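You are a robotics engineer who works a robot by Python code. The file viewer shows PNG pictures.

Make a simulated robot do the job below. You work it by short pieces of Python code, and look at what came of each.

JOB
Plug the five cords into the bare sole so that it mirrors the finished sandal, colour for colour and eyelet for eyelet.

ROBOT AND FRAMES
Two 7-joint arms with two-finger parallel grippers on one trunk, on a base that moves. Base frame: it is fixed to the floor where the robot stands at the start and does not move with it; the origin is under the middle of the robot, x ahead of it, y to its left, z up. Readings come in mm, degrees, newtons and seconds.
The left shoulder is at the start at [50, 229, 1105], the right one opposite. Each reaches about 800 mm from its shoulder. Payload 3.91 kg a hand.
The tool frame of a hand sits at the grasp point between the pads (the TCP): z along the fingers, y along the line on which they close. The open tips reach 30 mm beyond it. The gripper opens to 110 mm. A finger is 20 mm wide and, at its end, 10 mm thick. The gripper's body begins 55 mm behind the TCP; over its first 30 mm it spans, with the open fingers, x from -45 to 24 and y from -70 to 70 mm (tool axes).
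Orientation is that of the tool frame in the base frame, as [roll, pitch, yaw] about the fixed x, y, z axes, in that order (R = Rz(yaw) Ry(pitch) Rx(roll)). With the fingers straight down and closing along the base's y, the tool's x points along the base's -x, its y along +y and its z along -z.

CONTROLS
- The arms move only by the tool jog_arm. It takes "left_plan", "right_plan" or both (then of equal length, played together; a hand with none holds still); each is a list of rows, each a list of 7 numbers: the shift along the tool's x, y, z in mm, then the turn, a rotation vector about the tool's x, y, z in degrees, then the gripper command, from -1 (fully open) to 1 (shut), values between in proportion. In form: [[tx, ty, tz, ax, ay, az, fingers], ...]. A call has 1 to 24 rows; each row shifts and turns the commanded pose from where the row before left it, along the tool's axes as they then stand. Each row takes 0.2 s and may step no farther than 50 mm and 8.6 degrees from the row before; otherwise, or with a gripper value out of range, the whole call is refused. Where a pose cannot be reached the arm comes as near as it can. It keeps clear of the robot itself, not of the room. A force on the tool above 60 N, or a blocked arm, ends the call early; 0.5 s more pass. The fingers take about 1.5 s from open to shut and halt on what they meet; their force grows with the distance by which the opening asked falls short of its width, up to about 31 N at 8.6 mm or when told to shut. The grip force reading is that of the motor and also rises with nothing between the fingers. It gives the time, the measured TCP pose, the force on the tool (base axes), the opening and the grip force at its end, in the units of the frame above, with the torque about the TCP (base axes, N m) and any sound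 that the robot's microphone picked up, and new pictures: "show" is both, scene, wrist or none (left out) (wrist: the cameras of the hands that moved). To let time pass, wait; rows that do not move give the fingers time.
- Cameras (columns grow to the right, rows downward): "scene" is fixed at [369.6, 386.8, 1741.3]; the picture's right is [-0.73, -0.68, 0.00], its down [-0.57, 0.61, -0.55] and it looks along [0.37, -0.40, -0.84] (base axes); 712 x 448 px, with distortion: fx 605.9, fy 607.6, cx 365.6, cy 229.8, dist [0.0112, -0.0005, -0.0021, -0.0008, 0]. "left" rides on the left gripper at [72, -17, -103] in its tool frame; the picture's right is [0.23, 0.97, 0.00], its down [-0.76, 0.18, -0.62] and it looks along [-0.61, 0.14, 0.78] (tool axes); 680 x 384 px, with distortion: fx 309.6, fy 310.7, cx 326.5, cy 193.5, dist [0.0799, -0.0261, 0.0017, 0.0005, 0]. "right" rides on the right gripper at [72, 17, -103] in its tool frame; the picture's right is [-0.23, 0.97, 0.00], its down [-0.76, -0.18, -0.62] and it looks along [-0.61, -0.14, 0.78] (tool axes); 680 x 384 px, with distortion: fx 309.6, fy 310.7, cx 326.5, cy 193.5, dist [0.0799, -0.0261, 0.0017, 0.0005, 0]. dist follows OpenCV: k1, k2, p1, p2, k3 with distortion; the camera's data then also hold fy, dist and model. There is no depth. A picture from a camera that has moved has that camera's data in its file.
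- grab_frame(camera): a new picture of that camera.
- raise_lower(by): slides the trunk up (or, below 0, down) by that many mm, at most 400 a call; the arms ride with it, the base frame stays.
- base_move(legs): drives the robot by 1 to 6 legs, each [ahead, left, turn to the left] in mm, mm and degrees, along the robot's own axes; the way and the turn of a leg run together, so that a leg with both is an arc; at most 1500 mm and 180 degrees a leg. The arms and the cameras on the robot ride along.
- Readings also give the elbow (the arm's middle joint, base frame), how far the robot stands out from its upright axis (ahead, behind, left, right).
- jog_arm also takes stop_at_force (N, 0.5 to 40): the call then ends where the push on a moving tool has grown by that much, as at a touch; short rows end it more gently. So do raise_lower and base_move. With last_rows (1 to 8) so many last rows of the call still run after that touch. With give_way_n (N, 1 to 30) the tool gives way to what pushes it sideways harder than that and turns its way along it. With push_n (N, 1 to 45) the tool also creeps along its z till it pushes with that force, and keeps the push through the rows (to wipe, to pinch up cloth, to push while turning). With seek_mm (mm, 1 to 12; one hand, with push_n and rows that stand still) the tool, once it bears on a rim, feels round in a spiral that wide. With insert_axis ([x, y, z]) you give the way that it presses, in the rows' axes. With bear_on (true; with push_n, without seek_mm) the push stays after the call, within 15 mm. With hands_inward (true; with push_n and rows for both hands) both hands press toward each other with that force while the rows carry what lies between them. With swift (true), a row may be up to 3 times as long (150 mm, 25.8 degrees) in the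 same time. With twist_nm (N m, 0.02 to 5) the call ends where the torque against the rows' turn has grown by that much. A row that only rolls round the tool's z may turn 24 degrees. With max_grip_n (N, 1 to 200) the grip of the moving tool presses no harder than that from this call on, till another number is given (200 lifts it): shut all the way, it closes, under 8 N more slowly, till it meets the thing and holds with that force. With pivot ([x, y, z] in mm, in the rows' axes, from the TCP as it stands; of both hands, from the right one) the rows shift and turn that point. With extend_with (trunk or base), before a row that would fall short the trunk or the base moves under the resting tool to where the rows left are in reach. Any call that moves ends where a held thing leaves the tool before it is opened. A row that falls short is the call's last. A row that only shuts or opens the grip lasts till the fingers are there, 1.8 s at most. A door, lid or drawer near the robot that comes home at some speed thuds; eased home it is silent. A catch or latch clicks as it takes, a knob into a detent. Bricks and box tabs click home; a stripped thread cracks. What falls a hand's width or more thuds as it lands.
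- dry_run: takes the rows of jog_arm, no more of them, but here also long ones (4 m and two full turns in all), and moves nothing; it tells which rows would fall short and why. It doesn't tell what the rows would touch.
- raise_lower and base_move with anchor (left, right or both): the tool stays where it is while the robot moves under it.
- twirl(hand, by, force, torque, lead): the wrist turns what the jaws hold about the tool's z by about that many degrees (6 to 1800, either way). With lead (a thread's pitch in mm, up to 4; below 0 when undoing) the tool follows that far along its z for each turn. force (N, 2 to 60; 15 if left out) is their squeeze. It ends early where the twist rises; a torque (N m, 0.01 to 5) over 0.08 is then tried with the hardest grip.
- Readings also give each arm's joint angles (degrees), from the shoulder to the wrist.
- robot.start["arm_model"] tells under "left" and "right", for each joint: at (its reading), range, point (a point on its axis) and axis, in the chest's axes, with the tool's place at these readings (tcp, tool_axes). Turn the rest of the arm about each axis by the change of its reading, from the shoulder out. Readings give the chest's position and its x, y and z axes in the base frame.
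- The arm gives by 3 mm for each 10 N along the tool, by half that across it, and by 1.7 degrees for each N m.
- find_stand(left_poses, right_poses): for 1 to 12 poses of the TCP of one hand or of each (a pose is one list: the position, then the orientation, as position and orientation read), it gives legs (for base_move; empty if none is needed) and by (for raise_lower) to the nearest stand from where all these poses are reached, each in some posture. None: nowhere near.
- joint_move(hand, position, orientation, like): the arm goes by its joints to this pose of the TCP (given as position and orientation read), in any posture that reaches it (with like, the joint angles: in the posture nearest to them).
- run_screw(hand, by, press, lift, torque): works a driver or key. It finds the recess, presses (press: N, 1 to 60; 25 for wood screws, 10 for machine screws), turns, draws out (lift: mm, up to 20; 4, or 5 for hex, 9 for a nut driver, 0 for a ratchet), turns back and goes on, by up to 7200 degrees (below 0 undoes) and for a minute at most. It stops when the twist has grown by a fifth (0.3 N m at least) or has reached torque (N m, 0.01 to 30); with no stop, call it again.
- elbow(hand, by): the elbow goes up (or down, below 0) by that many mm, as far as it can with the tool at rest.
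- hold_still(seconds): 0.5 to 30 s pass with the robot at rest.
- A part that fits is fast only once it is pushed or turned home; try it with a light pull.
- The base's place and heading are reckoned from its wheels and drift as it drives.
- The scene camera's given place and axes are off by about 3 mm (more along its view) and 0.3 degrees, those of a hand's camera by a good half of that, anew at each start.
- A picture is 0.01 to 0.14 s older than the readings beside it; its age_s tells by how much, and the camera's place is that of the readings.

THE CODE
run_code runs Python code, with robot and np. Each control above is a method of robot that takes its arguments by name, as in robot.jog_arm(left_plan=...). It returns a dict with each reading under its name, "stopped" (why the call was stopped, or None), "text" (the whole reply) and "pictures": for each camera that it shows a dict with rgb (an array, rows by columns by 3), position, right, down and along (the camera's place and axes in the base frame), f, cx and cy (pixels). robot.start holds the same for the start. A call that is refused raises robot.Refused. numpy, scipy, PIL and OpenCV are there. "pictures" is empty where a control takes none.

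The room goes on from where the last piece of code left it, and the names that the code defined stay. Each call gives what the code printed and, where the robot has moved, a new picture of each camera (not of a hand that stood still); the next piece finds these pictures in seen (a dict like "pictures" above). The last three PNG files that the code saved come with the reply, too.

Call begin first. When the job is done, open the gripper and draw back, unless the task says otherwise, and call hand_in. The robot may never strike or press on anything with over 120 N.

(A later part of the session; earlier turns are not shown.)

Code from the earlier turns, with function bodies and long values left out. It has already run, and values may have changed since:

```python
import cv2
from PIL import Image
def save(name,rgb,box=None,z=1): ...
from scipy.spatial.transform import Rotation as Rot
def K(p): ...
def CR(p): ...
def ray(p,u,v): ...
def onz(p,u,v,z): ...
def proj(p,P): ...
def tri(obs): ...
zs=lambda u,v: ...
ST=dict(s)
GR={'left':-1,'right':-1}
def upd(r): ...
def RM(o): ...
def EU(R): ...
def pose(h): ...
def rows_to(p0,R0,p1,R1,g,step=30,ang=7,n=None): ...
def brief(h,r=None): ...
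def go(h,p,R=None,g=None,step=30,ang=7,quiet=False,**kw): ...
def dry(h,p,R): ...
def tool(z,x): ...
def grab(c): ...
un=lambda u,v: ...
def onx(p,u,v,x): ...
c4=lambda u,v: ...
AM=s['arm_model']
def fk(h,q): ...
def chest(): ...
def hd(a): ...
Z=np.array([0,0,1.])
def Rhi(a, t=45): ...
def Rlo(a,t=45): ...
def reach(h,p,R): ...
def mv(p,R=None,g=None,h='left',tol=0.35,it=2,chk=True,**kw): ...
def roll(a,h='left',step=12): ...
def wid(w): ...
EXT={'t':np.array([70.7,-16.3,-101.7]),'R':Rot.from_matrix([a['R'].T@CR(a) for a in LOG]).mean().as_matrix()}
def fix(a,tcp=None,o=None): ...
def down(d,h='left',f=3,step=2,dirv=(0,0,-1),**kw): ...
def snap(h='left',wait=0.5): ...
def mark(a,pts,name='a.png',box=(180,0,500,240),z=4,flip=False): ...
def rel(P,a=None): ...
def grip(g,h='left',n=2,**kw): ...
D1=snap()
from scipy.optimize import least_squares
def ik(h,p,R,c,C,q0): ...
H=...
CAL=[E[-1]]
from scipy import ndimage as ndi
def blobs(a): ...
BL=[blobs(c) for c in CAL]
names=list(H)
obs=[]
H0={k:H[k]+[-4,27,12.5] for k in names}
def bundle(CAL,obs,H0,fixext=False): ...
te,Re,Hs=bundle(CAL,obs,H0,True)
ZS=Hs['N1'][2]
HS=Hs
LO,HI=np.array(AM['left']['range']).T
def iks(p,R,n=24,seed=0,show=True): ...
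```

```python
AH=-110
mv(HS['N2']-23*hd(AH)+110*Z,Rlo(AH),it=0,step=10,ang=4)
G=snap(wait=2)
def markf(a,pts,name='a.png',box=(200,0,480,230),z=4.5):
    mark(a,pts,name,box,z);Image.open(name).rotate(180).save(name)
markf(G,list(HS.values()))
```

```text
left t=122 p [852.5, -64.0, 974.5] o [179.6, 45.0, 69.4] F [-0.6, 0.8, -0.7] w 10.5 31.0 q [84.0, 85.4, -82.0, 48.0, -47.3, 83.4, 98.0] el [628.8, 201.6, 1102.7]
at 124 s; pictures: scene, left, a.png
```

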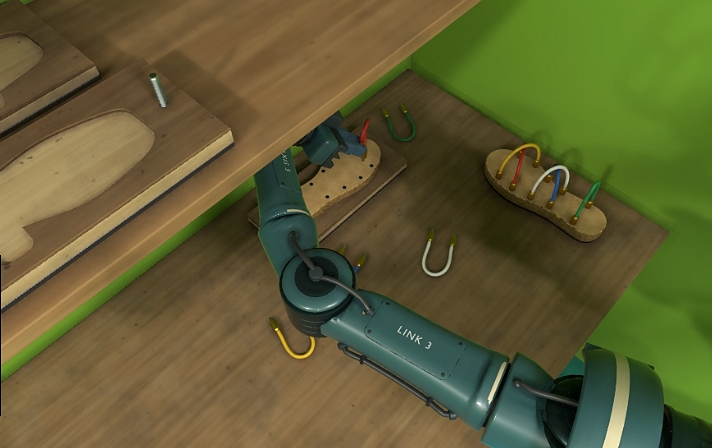

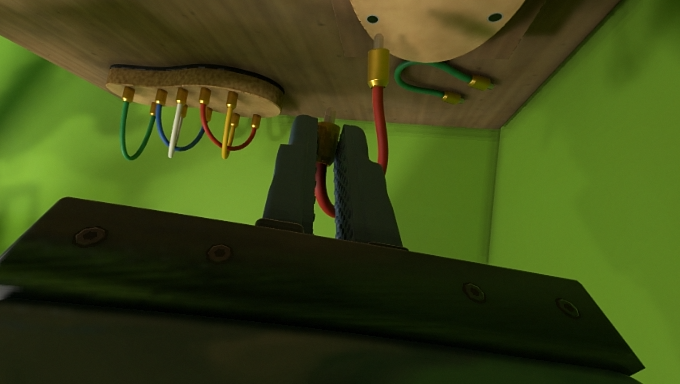

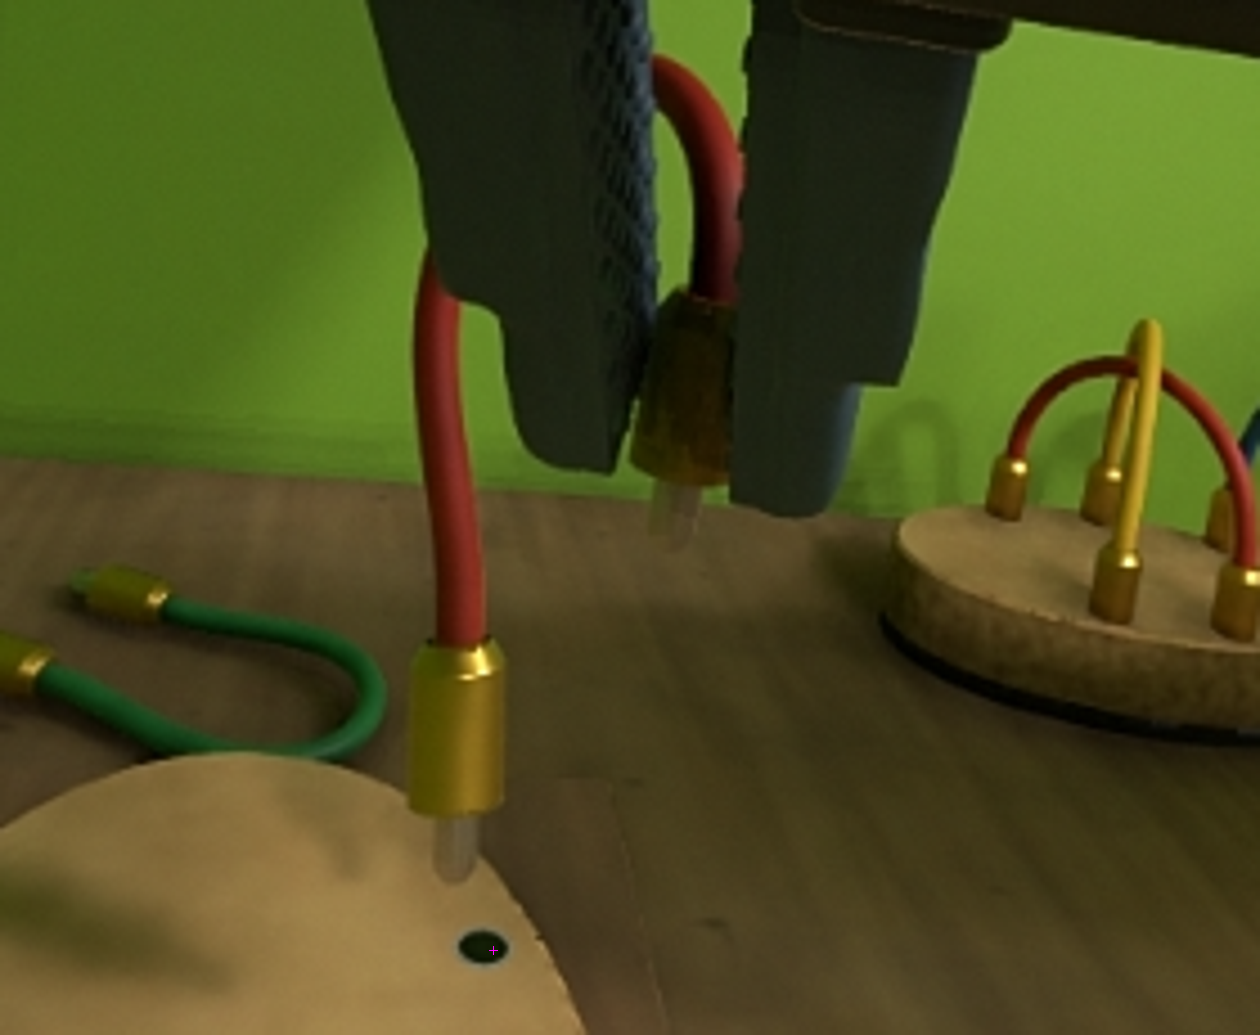

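```python
fix(D1);fix(G)
NT=np.array([-1,0,1])/2**.5; PT=np.array([1,0,1])/2**.5
def intool(a,u,v,d=23.0):
    o,r_=ray(a,u,v);o=a['R'].T@(o-a['tcp']);r_=a['R'].T@r_
    return o+r_*(d-o@NT)/(r_@NT)
for uv in [(603,432),(592,498),(568,662)]:
    t=intool(D1,*c4(*uv));print(t,t@PT)
cf=lambda u,v,box=(200,0,480,230),z=4.5:(box[2]-(u+.5)/z-.5,box[3]-(v+.5)/z-.5)
t=intool(G,*cf(670,550));print(t,t@PT)
TIP=intool(D1,*c4(603,432))
def tipw(): p,R=pose('left');return p+R@TIP
def mvtip(P,R=None,**kw):
    R=pose('left')[1] if R is None else R
    return mv(np.array(P)-R@TIP,R,**kw)
lf=hd(AH+90)
mvtip(HS['N2']+12*lf+45*Z,Rlo(AH),it=0,step=6)
G1=snap(wait=1.5)
mvtip(HS['N2']+12*lf+18*Z,Rlo(AH),it=0,step=3)
G2=snap(wait=1);markf(G1,list(HS.values()),'a.png');markf(G2,list(HS.values()),'b.png')
```

```text
[10.53  0.63 43.06] 37.893442407780306
[ 4.59  0.64 37.11] 29.485771234828277
[-9.89  1.06 22.63] 9.008800744968536
[10.7   0.66 43.23] 38.13338521075059
left t=126 p [867.4, -68.3, 947.1] o [-179.5, 45.3, 70.1] F [-0.4, 0.1, 0.8] w 10.5 31.0 q [80.2, 80.1, -82.9, 38.0, -43.7, 84.1, 92.2] el [636.6, 169.3, 1094.1]  
left t=129 p [864.4, -68.1, 918.6] o [-179.8, 44.8, 70.3] F [0.6, -0.6, -0.8] w 10.5 30.8 q [75.4, 80.2, -83.7, 39.0, -40.0, 80.4, 89.9] el [633.7, 171.0, 1087.6]
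at 130 s; pictures: scene, left, a.png, b.png
```

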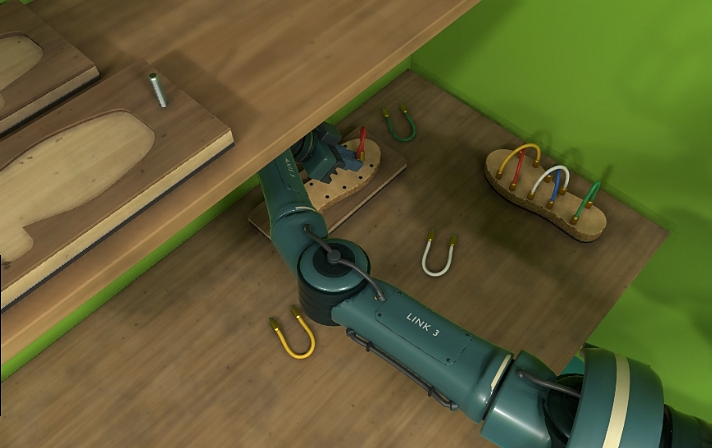

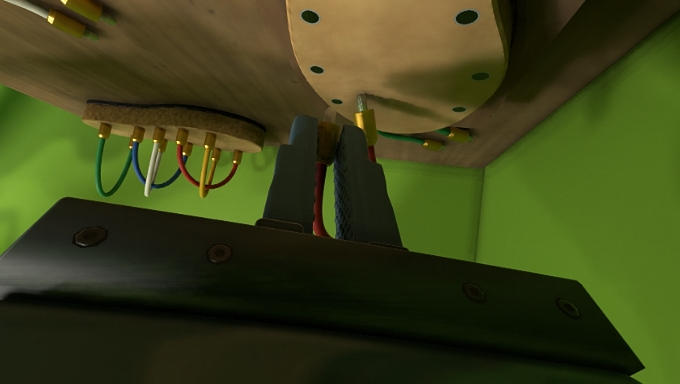

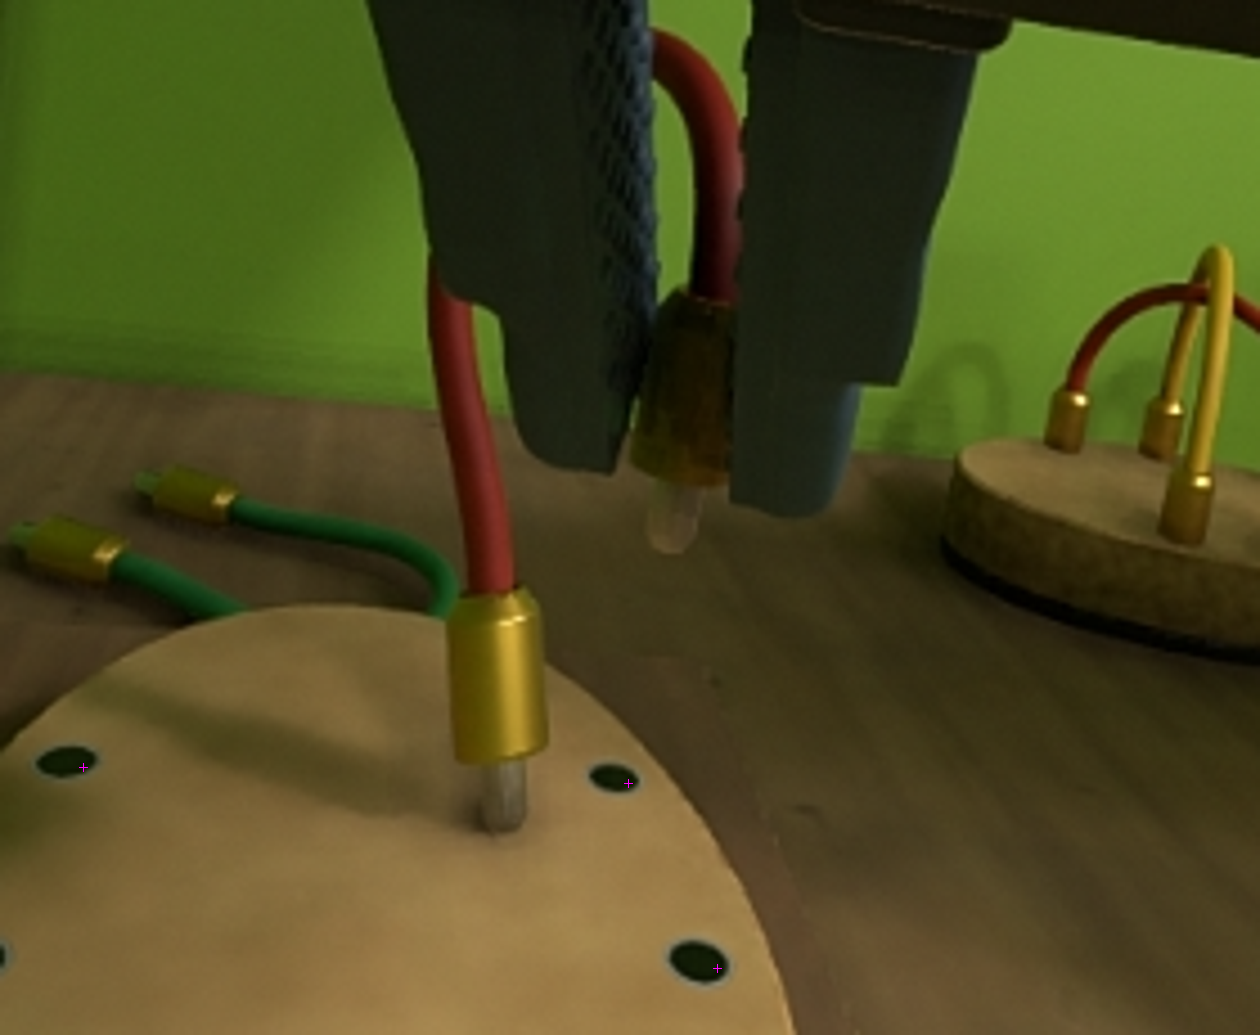

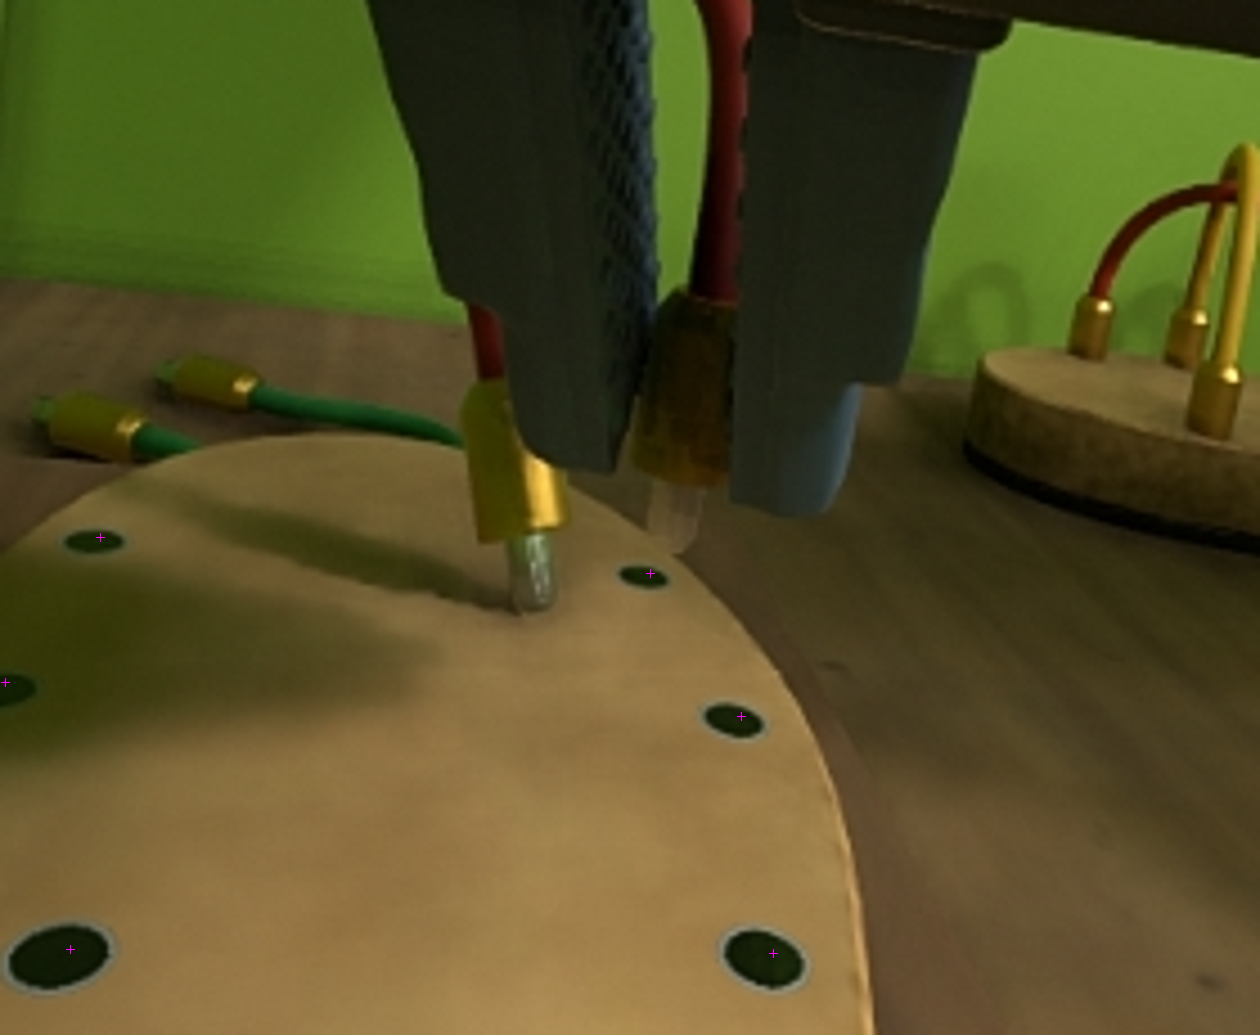

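```python
FREE=set(names)
def findhole(a,k,shift=np.zeros(3)):
    # fit the dark disc near the predicted place
    c=HS[k]+shift
    if (c-a['position'])@a['along']<30: return None
    u,v=proj(a,c)[0]
    if not(6<u<674 and 5<v<220): return None
    ring=proj(a,[c+3.2*hd(t) for t in range(0,360,15)]);area=cv2.contourArea(ring.astype(np.float32))
    r=int(np.ptp(ring[:,0])/2+9);x0=max(0,int(u)-r);y0=max(0,int(v)-r)
    g=a['rgb'][y0:int(v)+r+1,x0:int(u)+r+1,0].astype(np.float32);Zm=4
    g=cv2.resize(g,None,fx=Zm,fy=Zm,interpolation=cv2.INTER_CUBIC)
    bg=np.percentile(g,60);best=None
    for th in (0.55,0.65,0.45):
        lab,n=ndi.label(g<th*bg)
        for i in range(1,n+1):
            m=lab==i;ar=m.sum()/Zm**2
            if not(0.45*area<ar<1.5*area) or m[0].any() or m[-1].any() or m[:,0].any() or m[:,-1].any(): continue
            cv_,cu=ndi.center_of_mass(m);cu=x0+(cu+.5)/Zm-.5;cv_=y0+(cv_+.5)/Zm-.5
            d=np.hypot(cu-u,cv_-v)
            if d<8 and(best is None or d<best[2]): best=(cu,cv_,d)
        if best: return best[:2]
def loc(a,skip=(),verbose=True):
    o={k:findhole(a,k) for k in sorted(FREE) if k not in skip};o={k:v for k,v in o.items() if v}
    def cam(x):
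        R=Rot.from_rotvec(np.radians(x[3:])).as_matrix()@a['R'];b=dict(a,tcp=a['tcp']+x[:3],R=R);return fix(b)
    if not o: print('no holes');return a
    def f(x):
        b=cam(x);return np.r_[((proj(b,[HS[k] for k in o])-np.array(list(o.values())))/0.25).ravel(),x[:3]/1.2,x[3:]/0.12]
    r=least_squares(f,np.zeros(6),loss='soft_l1');b=cam(r.x)
    if verbose: print('loc',list(o),'d',r.x,'res',np.abs(r.fun[:-6]).max().round(1))
    return b
def nudge(d,step=2,h='left',**kw):
    p,R=pose(h);d=np.array(d,float);n=max(1,int(np.ceil(np.linalg.norm(d)/step)));v=R.T@d/n
    return upd(robot.jog_arm(**{h+'_plan':[[*map(float,v),0,0,0,GR[h]]]*n},**kw))
def servo(k,hgt,n=4,tol=0.5,skip=(),off=np.zeros(3)):
    for i in range(n+1):
        b=loc(snap(wait=0.5),skip);e=HS[k]+hgt*Z+off-(b['tcp']+b['R']@TIP);print('err',e,'F',ST['left_force'])
        if np.linalg.norm(e[:2])<tol and abs(e[2])<1.2 or i==n: break
        nudge(e)
    return b
b=loc(G2)
b=servo('N2',9,n=1);b=servo('N2',3.5,skip=['N1'])
markf(b,[HS[k] for k in names]+[b['tcp']+b['R']@TIP])
```

```text
loc ['F1', 'F2', 'F3', 'N1', 'N2', 'N3'] d [-0.77  0.15  0.64  0.   -0.07 -0.01] res 2.0
loc ['F1', 'F2', 'F3', 'N1', 'N2', 'N3'] d [-0.69  0.24  0.64  0.   -0.07 -0.01] res 1.8
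err [-9.23  3.51 -8.19] F [0.5, -0.6, 0.4]
loc ['F1', 'F2', 'N1', 'N2', 'N3'] d [-2.78  0.42 -0.02  0.02 -0.07 -0.01] res 1.4
err [-0.64  0.82 -0.33] F [-0.6, 0.3, -0.1]
loc ['F1', 'F2', 'N2', 'N3'] d [-2.78  0.51  0.03  0.02 -0.07 -0.02] res 1.4
err [-0.64  0.83 -5.87] F [-0.1, -0.7, 0.1]
loc ['F1', 'F2', 'F3', 'N2', 'N3'] d [-1.53  0.43  0.47 -0.06 -0.04  0.01] res 1.4
err [-0.01 -0.3  -0.7 ] F [0.3, 0.6, -0.3]
at 135 s; pictures: scene, left, a.png
```

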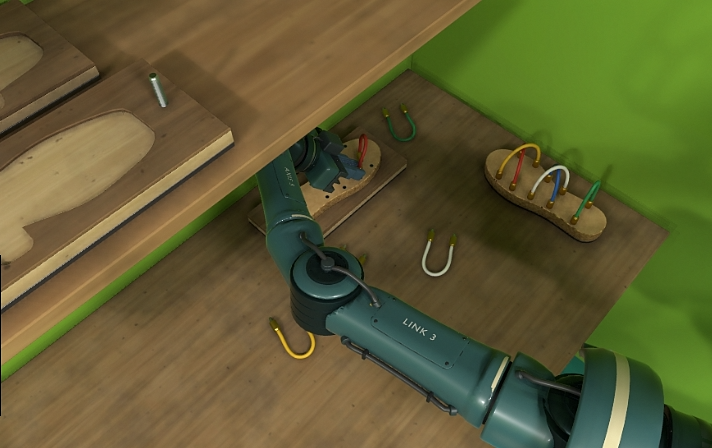

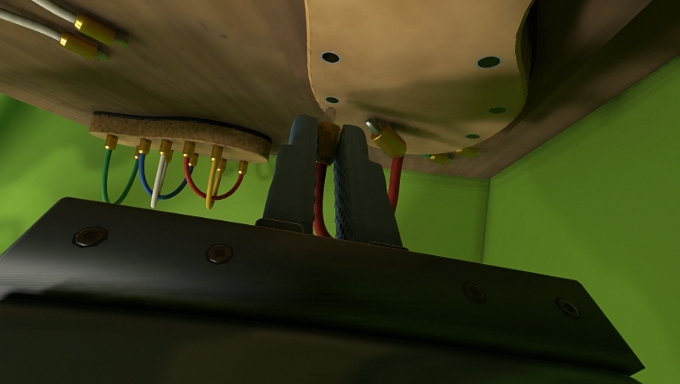

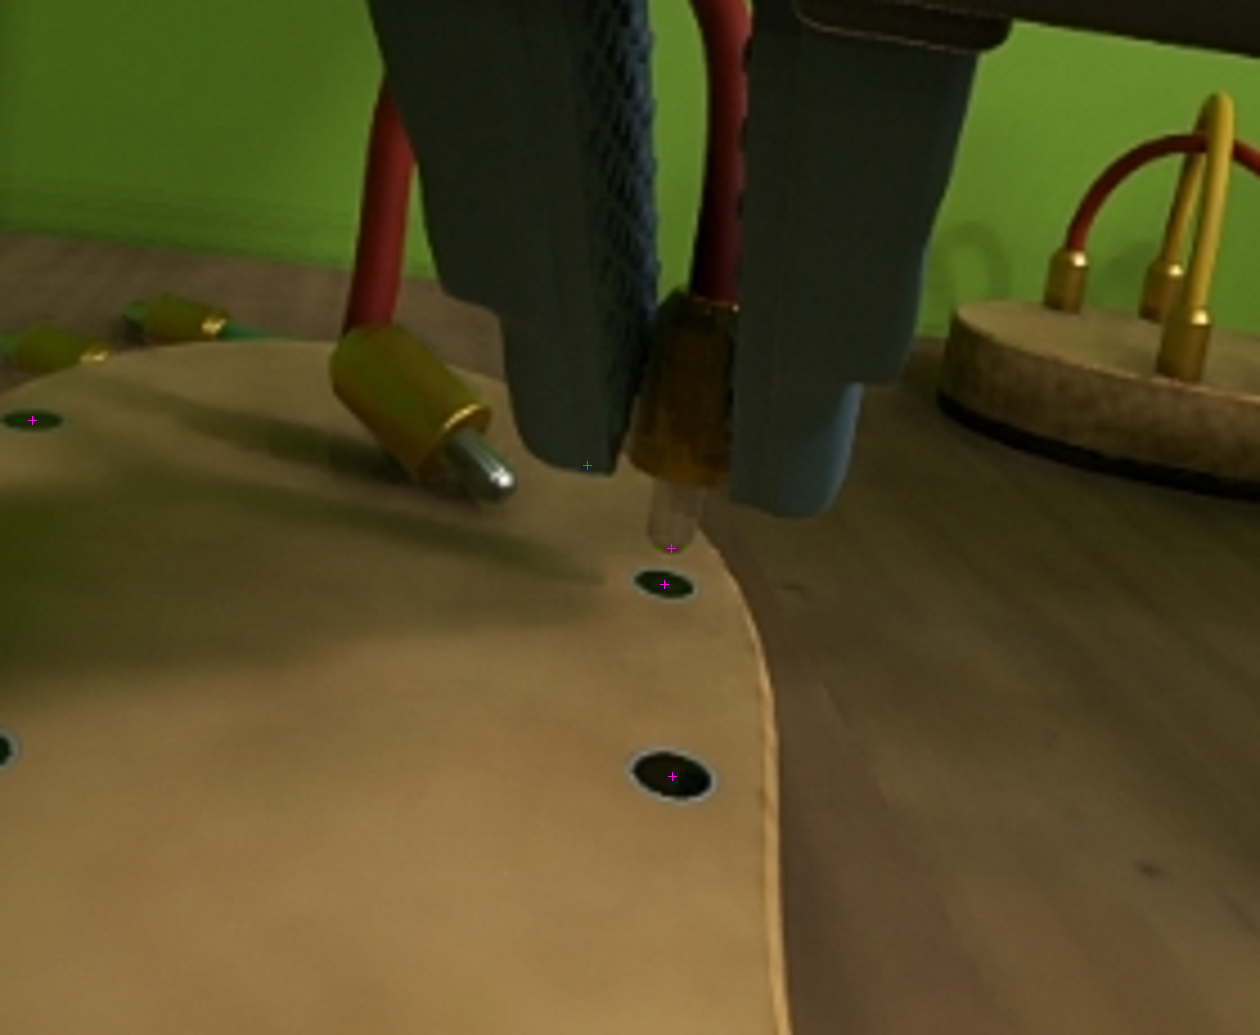

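```python
z0=pose('left')[0][2]
for i in range(12):
    nudge([0,0,-1],step=0.5);r=upd(robot.hold_still(seconds=0.5))
    b=loc(snap(wait=0),skip=['N1','N2'],verbose=False)
    print(i,b['tcp']+b['R']@TIP-HS['N2'],r['left_force'],[l for l in r['text'].split('\n') if 'sound' in l or 'heard' in l])
    if np.linalg.norm(r['left_force'])>2.0: break
markf(b,[HS[k] for k in names]+[b['tcp']+b['R']@TIP])
```

```text
0 [0.02 0.28 3.18] [0.6, 0.0, -0.4] []
1 [0.04 0.32 2.11] [-0.1, -0.2, -0.2] []
2 [-0.62  1.1   0.73] [0.1, -0.2, -0.3] []
3 [ 0.03  0.13 -0.43] [-0.3, -0.2, -0.4] []
4 [ 0.09  0.21 -1.41] [-0.2, 0.2, -0.6] []
5 [-0.19 -0.02 -1.82] [-1.3, -0.3, 1.0] []
6 [-0.27 -0.44 -2.61] [-0.2, -0.9, 3.1] []
at 147 s; pictures: scene, left, a.png
```

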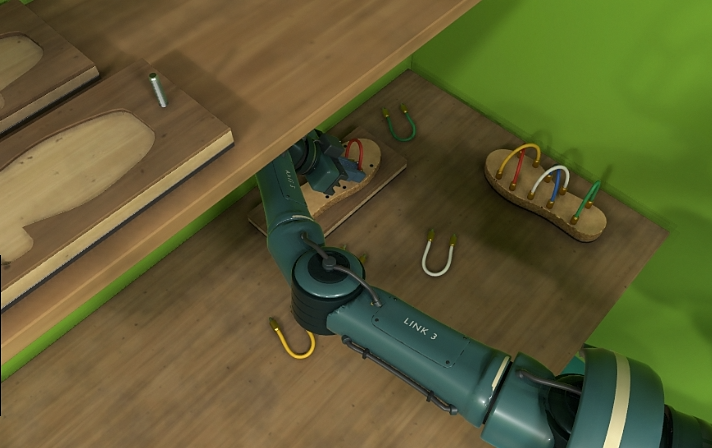

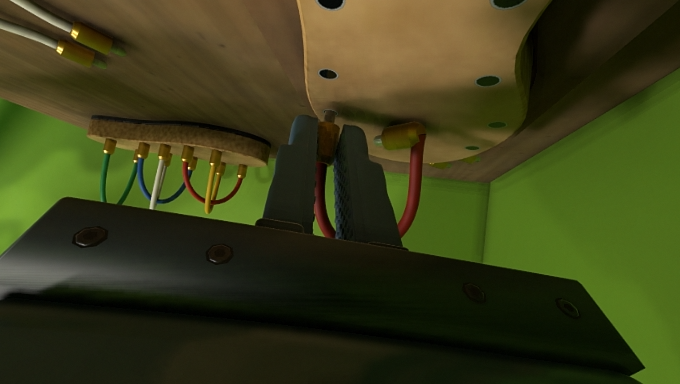

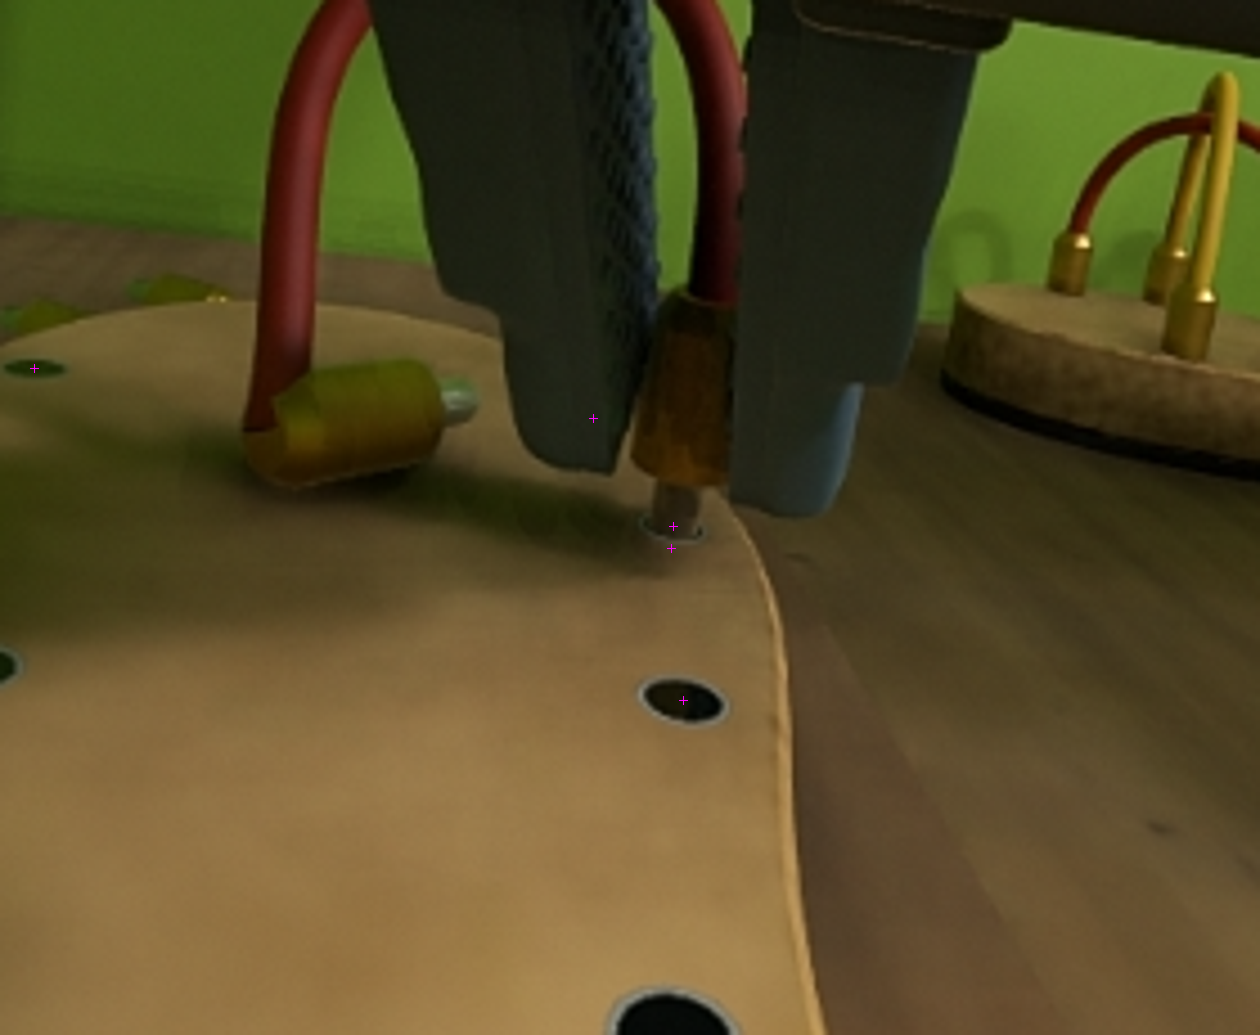

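```python
def crop(a,box=(290,10,470,240)): return a['rgb'][box[1]:box[3],box[0]:box[2]][::-1,::-1]
def strip(ims,name='a.png',z=2,cols=4):
    ims=list(ims)
    while len(ims)%cols: ims.append(ims[0]*0)
    save(name,np.vstack([np.hstack(ims[i:i+cols]) for i in range(0,len(ims),cols)]),None,z)
ims=[]
for dz in (6,8,8,8,8,8,8,10):
    nudge([0,0,dz],step=2);a=snap(wait=1);ims.append(crop(a));print(tipw()-HS['N2'])
strip(ims)
```

```text
[2.51 0.31 1.22]
[0.91 1.11 9.42]
[ 2.2  -0.06 17.32]
[ 0.8   0.34 25.62]
[ 0.4  -0.16 34.12]
[ 1.   -0.76 39.92]
[ 2.2   0.14 50.12]
[ 2.3   0.34 59.72]
at 165 s; pictures: scene, left, a.png
```

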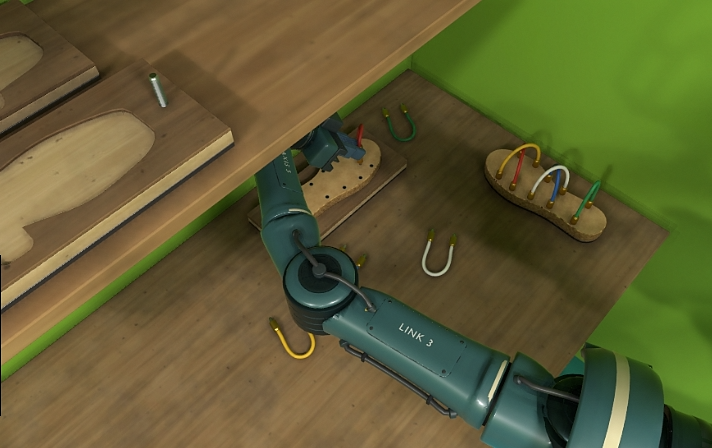

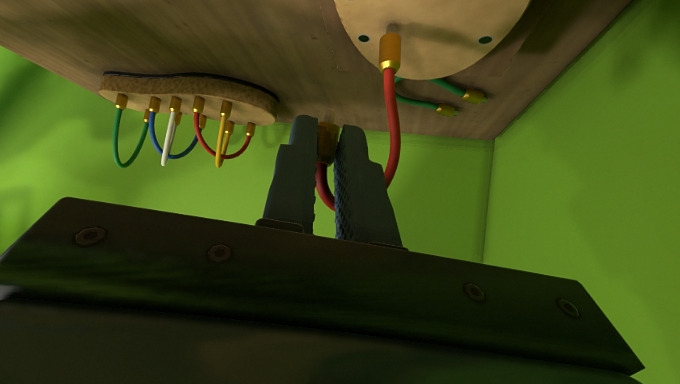

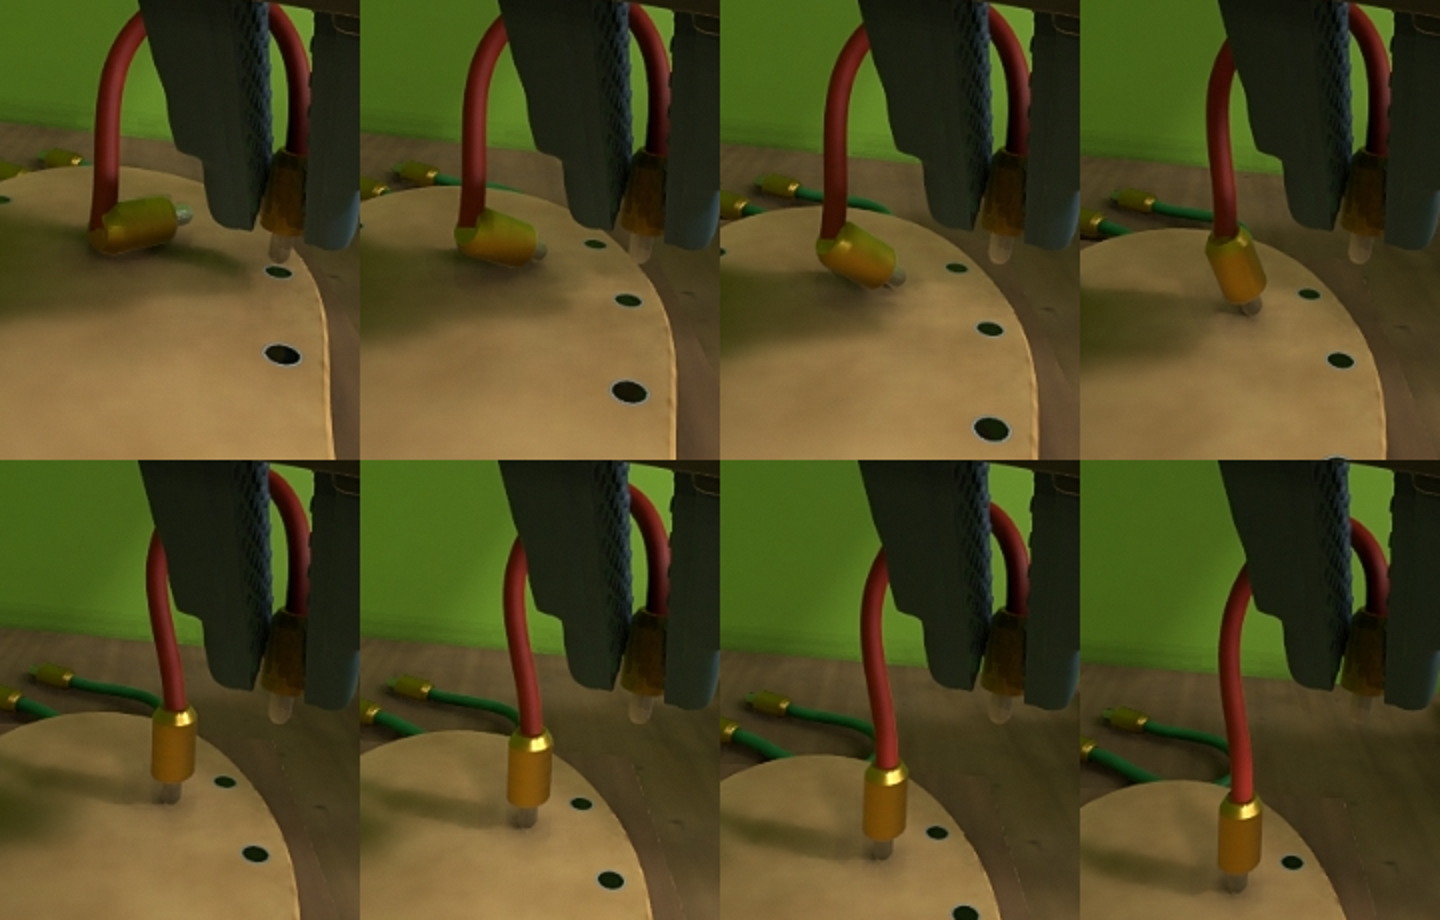

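```python
a=loc(snap());print(onz(a,393,24,ZS)-HS['N2'])
ims=[]
mvtip(HS['N2']+14*lf+12*hd(AH)+62*Z,Rlo(AH),it=0,step=3);ims.append(crop(snap(wait=1)))
for f_,z_ in [(1,45),(.8,32),(.5,22),(.2,14),(0,8)]:
    nudge(HS['N2']+f_*(14*lf+12*hd(AH))+z_*Z-tipw());ims.append(crop(snap(wait=0.5)))
b=servo('N2',3,skip=['N1']);ims.append(crop(b))
strip(ims)
```

```text
loc ['F1', 'N1'] d [-2.05 -0.21  0.11 -0.    0.04 -0.  ] res 0.2
[ 22.37 -21.02   0.  ]
left t=166 p [861.4, -80.3, 963.2] o [179.6, 45.0, 69.9] F [-0.6, 0.3, -0.6] w 10.5 30.9 q [80.5, 81.0, -78.6, 42.3, -48.0, 83.2, 96.8] el [635.3, 178.3, 1099.4]  
loc ['F1', 'F2', 'F3', 'N2', 'N3'] d [-1.94  0.45 -0.22 -0.04 -0.01  0.14] res 1.1
err [ 2.86  1.11 -5.1 ] F [-0.7, -0.2, -0.8]
loc ['F1', 'F2', 'F3', 'N2', 'N3'] d [-1.81 -0.04 -0.53 -0.04 -0.01  0.09] res 1.1
err [-0.65  0.39 -0.19] F [0.1, -0.4, -0.4]
loc ['F1', 'F2', 'F3', 'N2', 'N3'] d [-2.27  0.88  0.73 -0.05 -0.01  0.12] res 1.1
err [-0.01 -0.42 -0.15] F [-0.9, 0.3, -0.6]
at 182 s; pictures: scene, left, a.png
```

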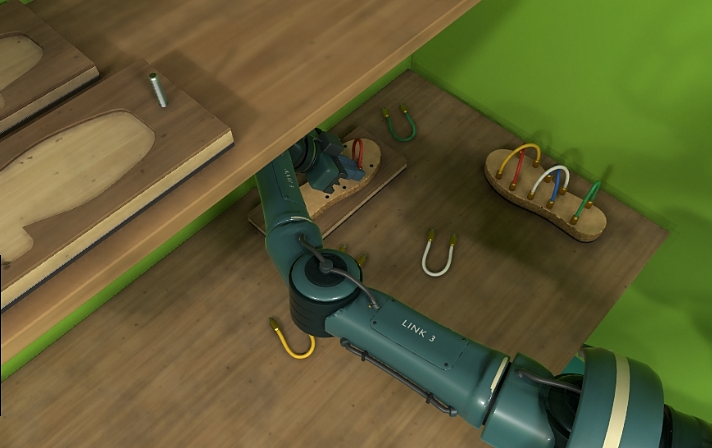

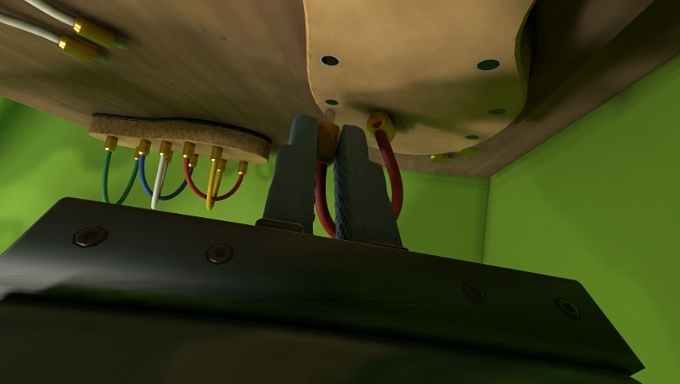

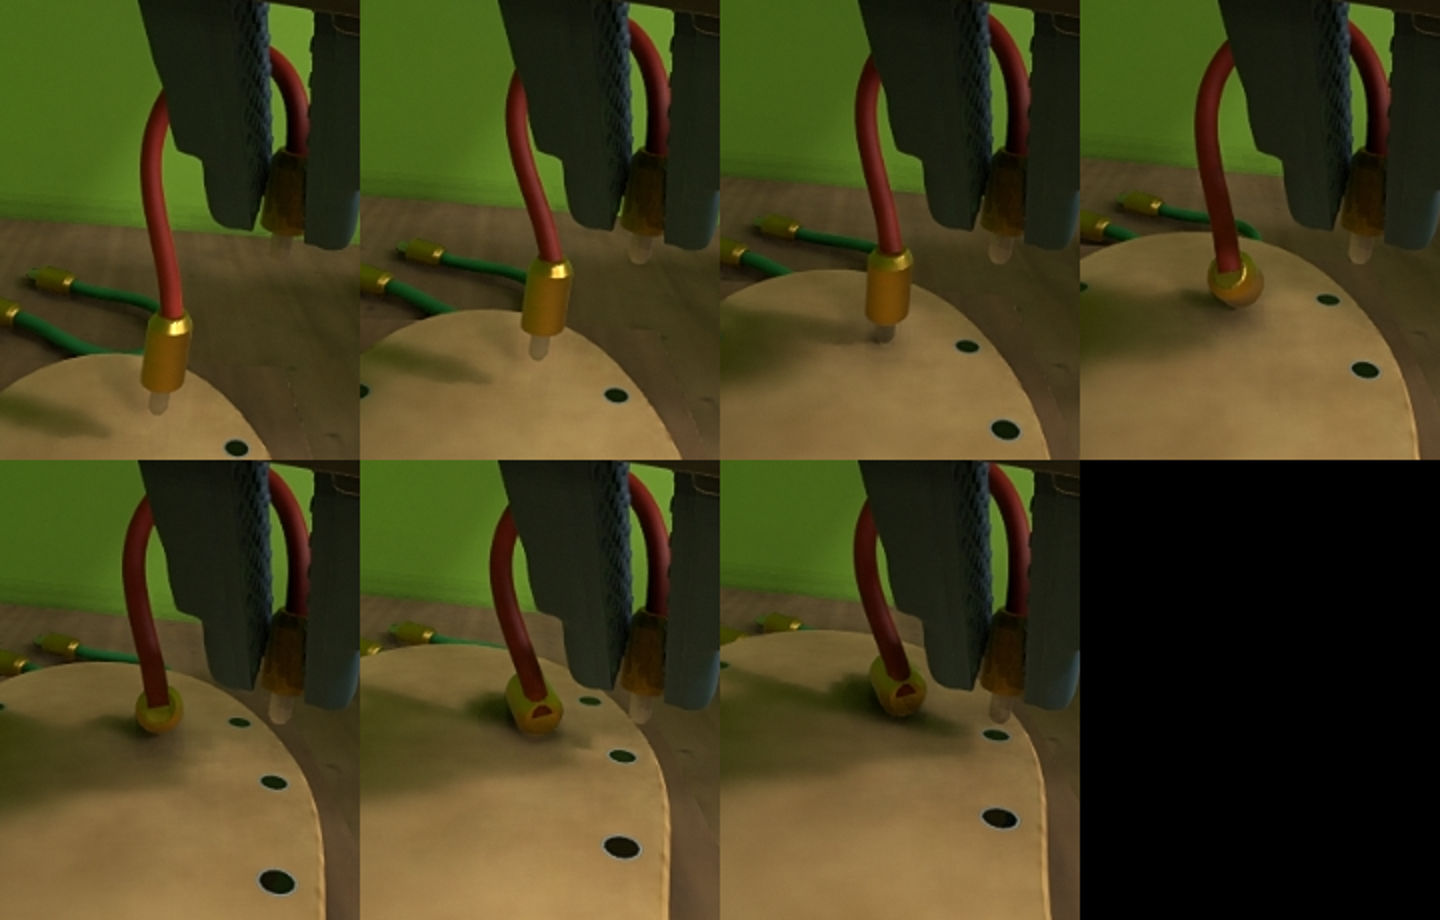

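```python
ims=[]
nudge(3*Z);nudge(22*lf,step=2);ims.append(crop(snap(wait=0.5)))
nudge(-22*lf,step=2);ims.append(crop(snap(wait=0.5)))
b=servo('N2',2.5,skip=['N1']);ims.append(crop(b))
strip(ims,cols=3,z=2.5)
```

```text
loc ['F1', 'F2', 'F3', 'N2', 'N3'] d [-2.15  0.49  0.06 -0.05  0.01  0.09] res 1.3
err [ 0.5  -1.53 -2.49] F [0.7, -0.7, 0.0]
loc ['F1', 'F2', 'F3', 'N2', 'N3'] d [-0.85  0.33  0.5  -0.05  0.    0.1 ] res 1.2
err [-0.21  0.93 -1.03] F [0.0, -0.2, 0.3]
loc ['F1', 'F2', 'F3', 'N2', 'N3'] d [-1.82  0.58  0.06 -0.05  0.01  0.11] res 1.1
err [0.45 0.08 0.01] F [0.2, 0.3, -0.4]
at 193 s; pictures: scene, a.png
```

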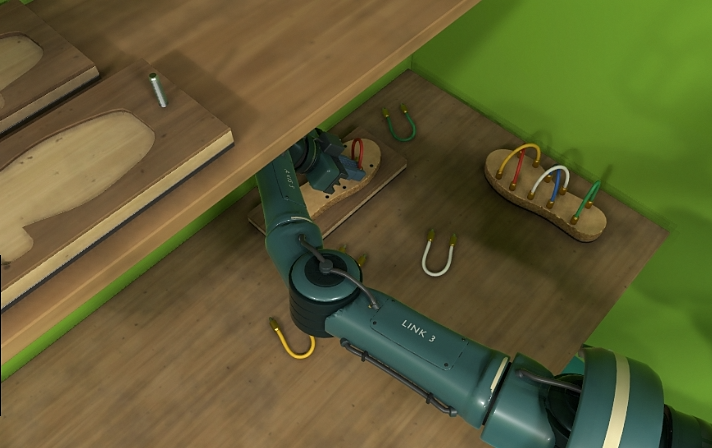

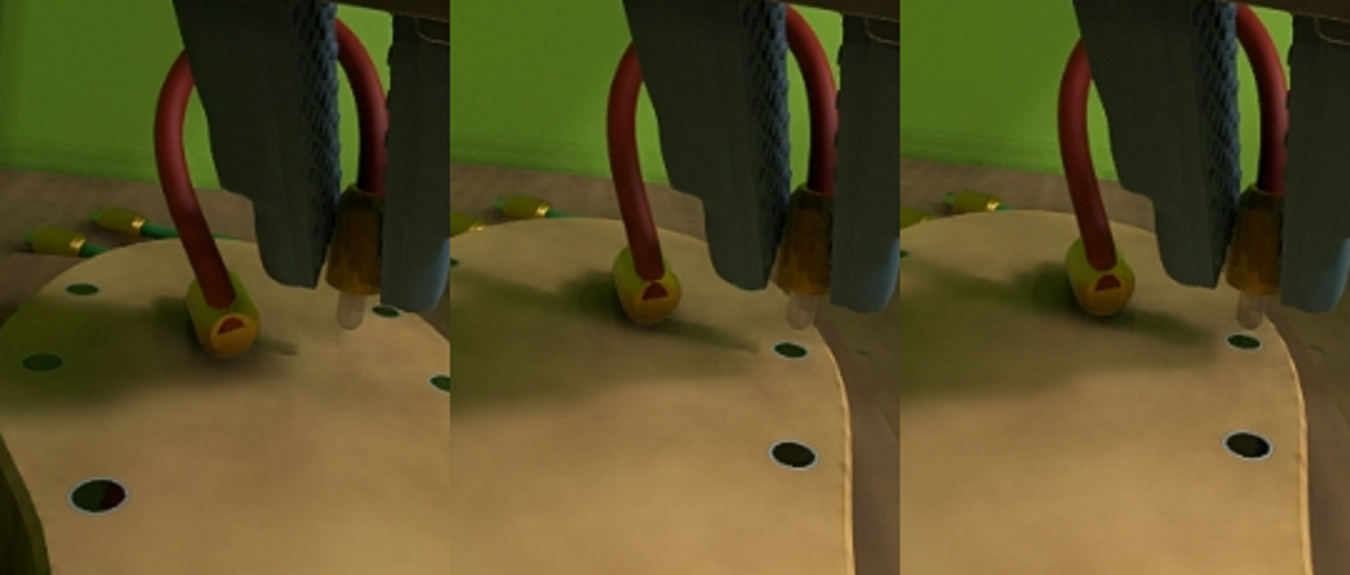

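```python
def extra(r): return [l for l in r['text'].split('\n') if not any(l.startswith(k) for k in('clock','left','right','trunk','robot','stands','chest'))]
def press(k,fmax=18,n=22,skip=(),stepz=1.0):
    ims=[]
    for i in range(n):
        r0=nudge([0,0,-stepz],step=0.5);r=upd(robot.hold_still(seconds=0.5))
        b=loc(snap(wait=0),skip=[k,*skip],verbose=False);e=b['tcp']+b['R']@TIP-HS[k]
        print(i,e,r['left_force'],r['left_torque'],r['left_width'],extra(r0),extra(r));ims.append(crop(b,(300,80,380,170)))
        if np.linalg.norm(r['left_force'])>fmax or e[2]<-10.5: break
    return b,ims
b,ims=press('N2',skip=['N1'],fmax=14)
strip(ims,'b.png',z=3,cols=6)
markf(b,[HS[k] for k in names]+[b['tcp']+b['R']@TIP])
```

```text
0 [-0.47 -0.07  1.35] [-0.6, 0.0, -0.5] [-0.03, 0.02, -0.02] 10.5 [] []
1 [0.17 0.65 0.25] [-0.4, 0.3, -0.2] [-0.02, 0.01, 0.02] 10.5 [] []
2 [ 0.11  0.37 -1.07] [-0.2, -0.2, -0.3] [-0.01, 0.02, -0.02] 10.5 [] []
3 [ 0.09  0.4  -1.62] [0.8, 0.2, 0.9] [0.0, 0.02, 0.01] 10.5 [] []
4 [ 0.06  0.2  -2.18] [1.6, 0.5, 1.9] [0.02, -0.08, 0.03] 10.5 [] []
5 [ 0.07  0.27 -2.73] [1.2, 0.3, 3.2] [-0.03, 0.01, 0.01] 10.5 [] []
6 [ 0.09  0.29 -3.52] [0.8, 0.6, 5.2] [-0.08, 0.01, 0.0] 10.5 [] []
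7 [ 0.1   0.24 -3.64] [0.7, 0.7, 5.1] [-0.1, 0.02, 0.02] 10.5 [] []
8 [ 0.12  0.15 -4.48] [2.8, 1.3, 7.3] [-0.09, 0.02, 0.04] 10.5 [] []
9 [ 0.09  0.22 -4.56] [2.1, 0.7, 7.4] [-0.12, -0.04, 0.07] 10.5 [] []
10 [ 0.08  0.16 -4.9 ] [1.5, 1.5, 8.7] [-0.09, -0.03, 0.02] 10.5 [] []
11 [ 0.07  0.25 -5.31] [0.9, 1.7, 10.1] [-0.16, 0.0, 0.03] 10.5 [] []
12 [ 0.07  0.14 -5.72] [2.7, 2.0, 10.3] [-0.18, 0.04, 0.04] 10.5 [] []
13 [ 0.07  0.11 -5.8 ] [0.3, 1.0, 12.1] [-0.23, 0.07, -0.02] 10.5 [] []
14 [ 0.07  0.15 -6.1 ] [-0.1, 1.8, 13.5] [-0.27, 0.07, 0.0] 10.5 [] []
15 [ 0.01 -0.1  -8.96] [0.4, 0.2, 11.0] [-0.21, 0.09, 0.0] 10.5 [] ['heard: snap']
16 [ 0.02 -0.16 -9.65] [1.3, 1.0, 11.5] [-0.21, 0.05, 0.01] 10.5 [] []
17 [ 0.01 -0.19 -9.67] [2.8, -1.2, 12.9] [-0.21, 0.02, 0.02] 10.5 [] []
18 [ 0.01 -0.18 -9.7 ] [1.4, 1.1, 14.1] [-0.22, 0.1, 0.07] 10.5 [] []
at 214 s; pictures: scene, left, b.png, a.png
```

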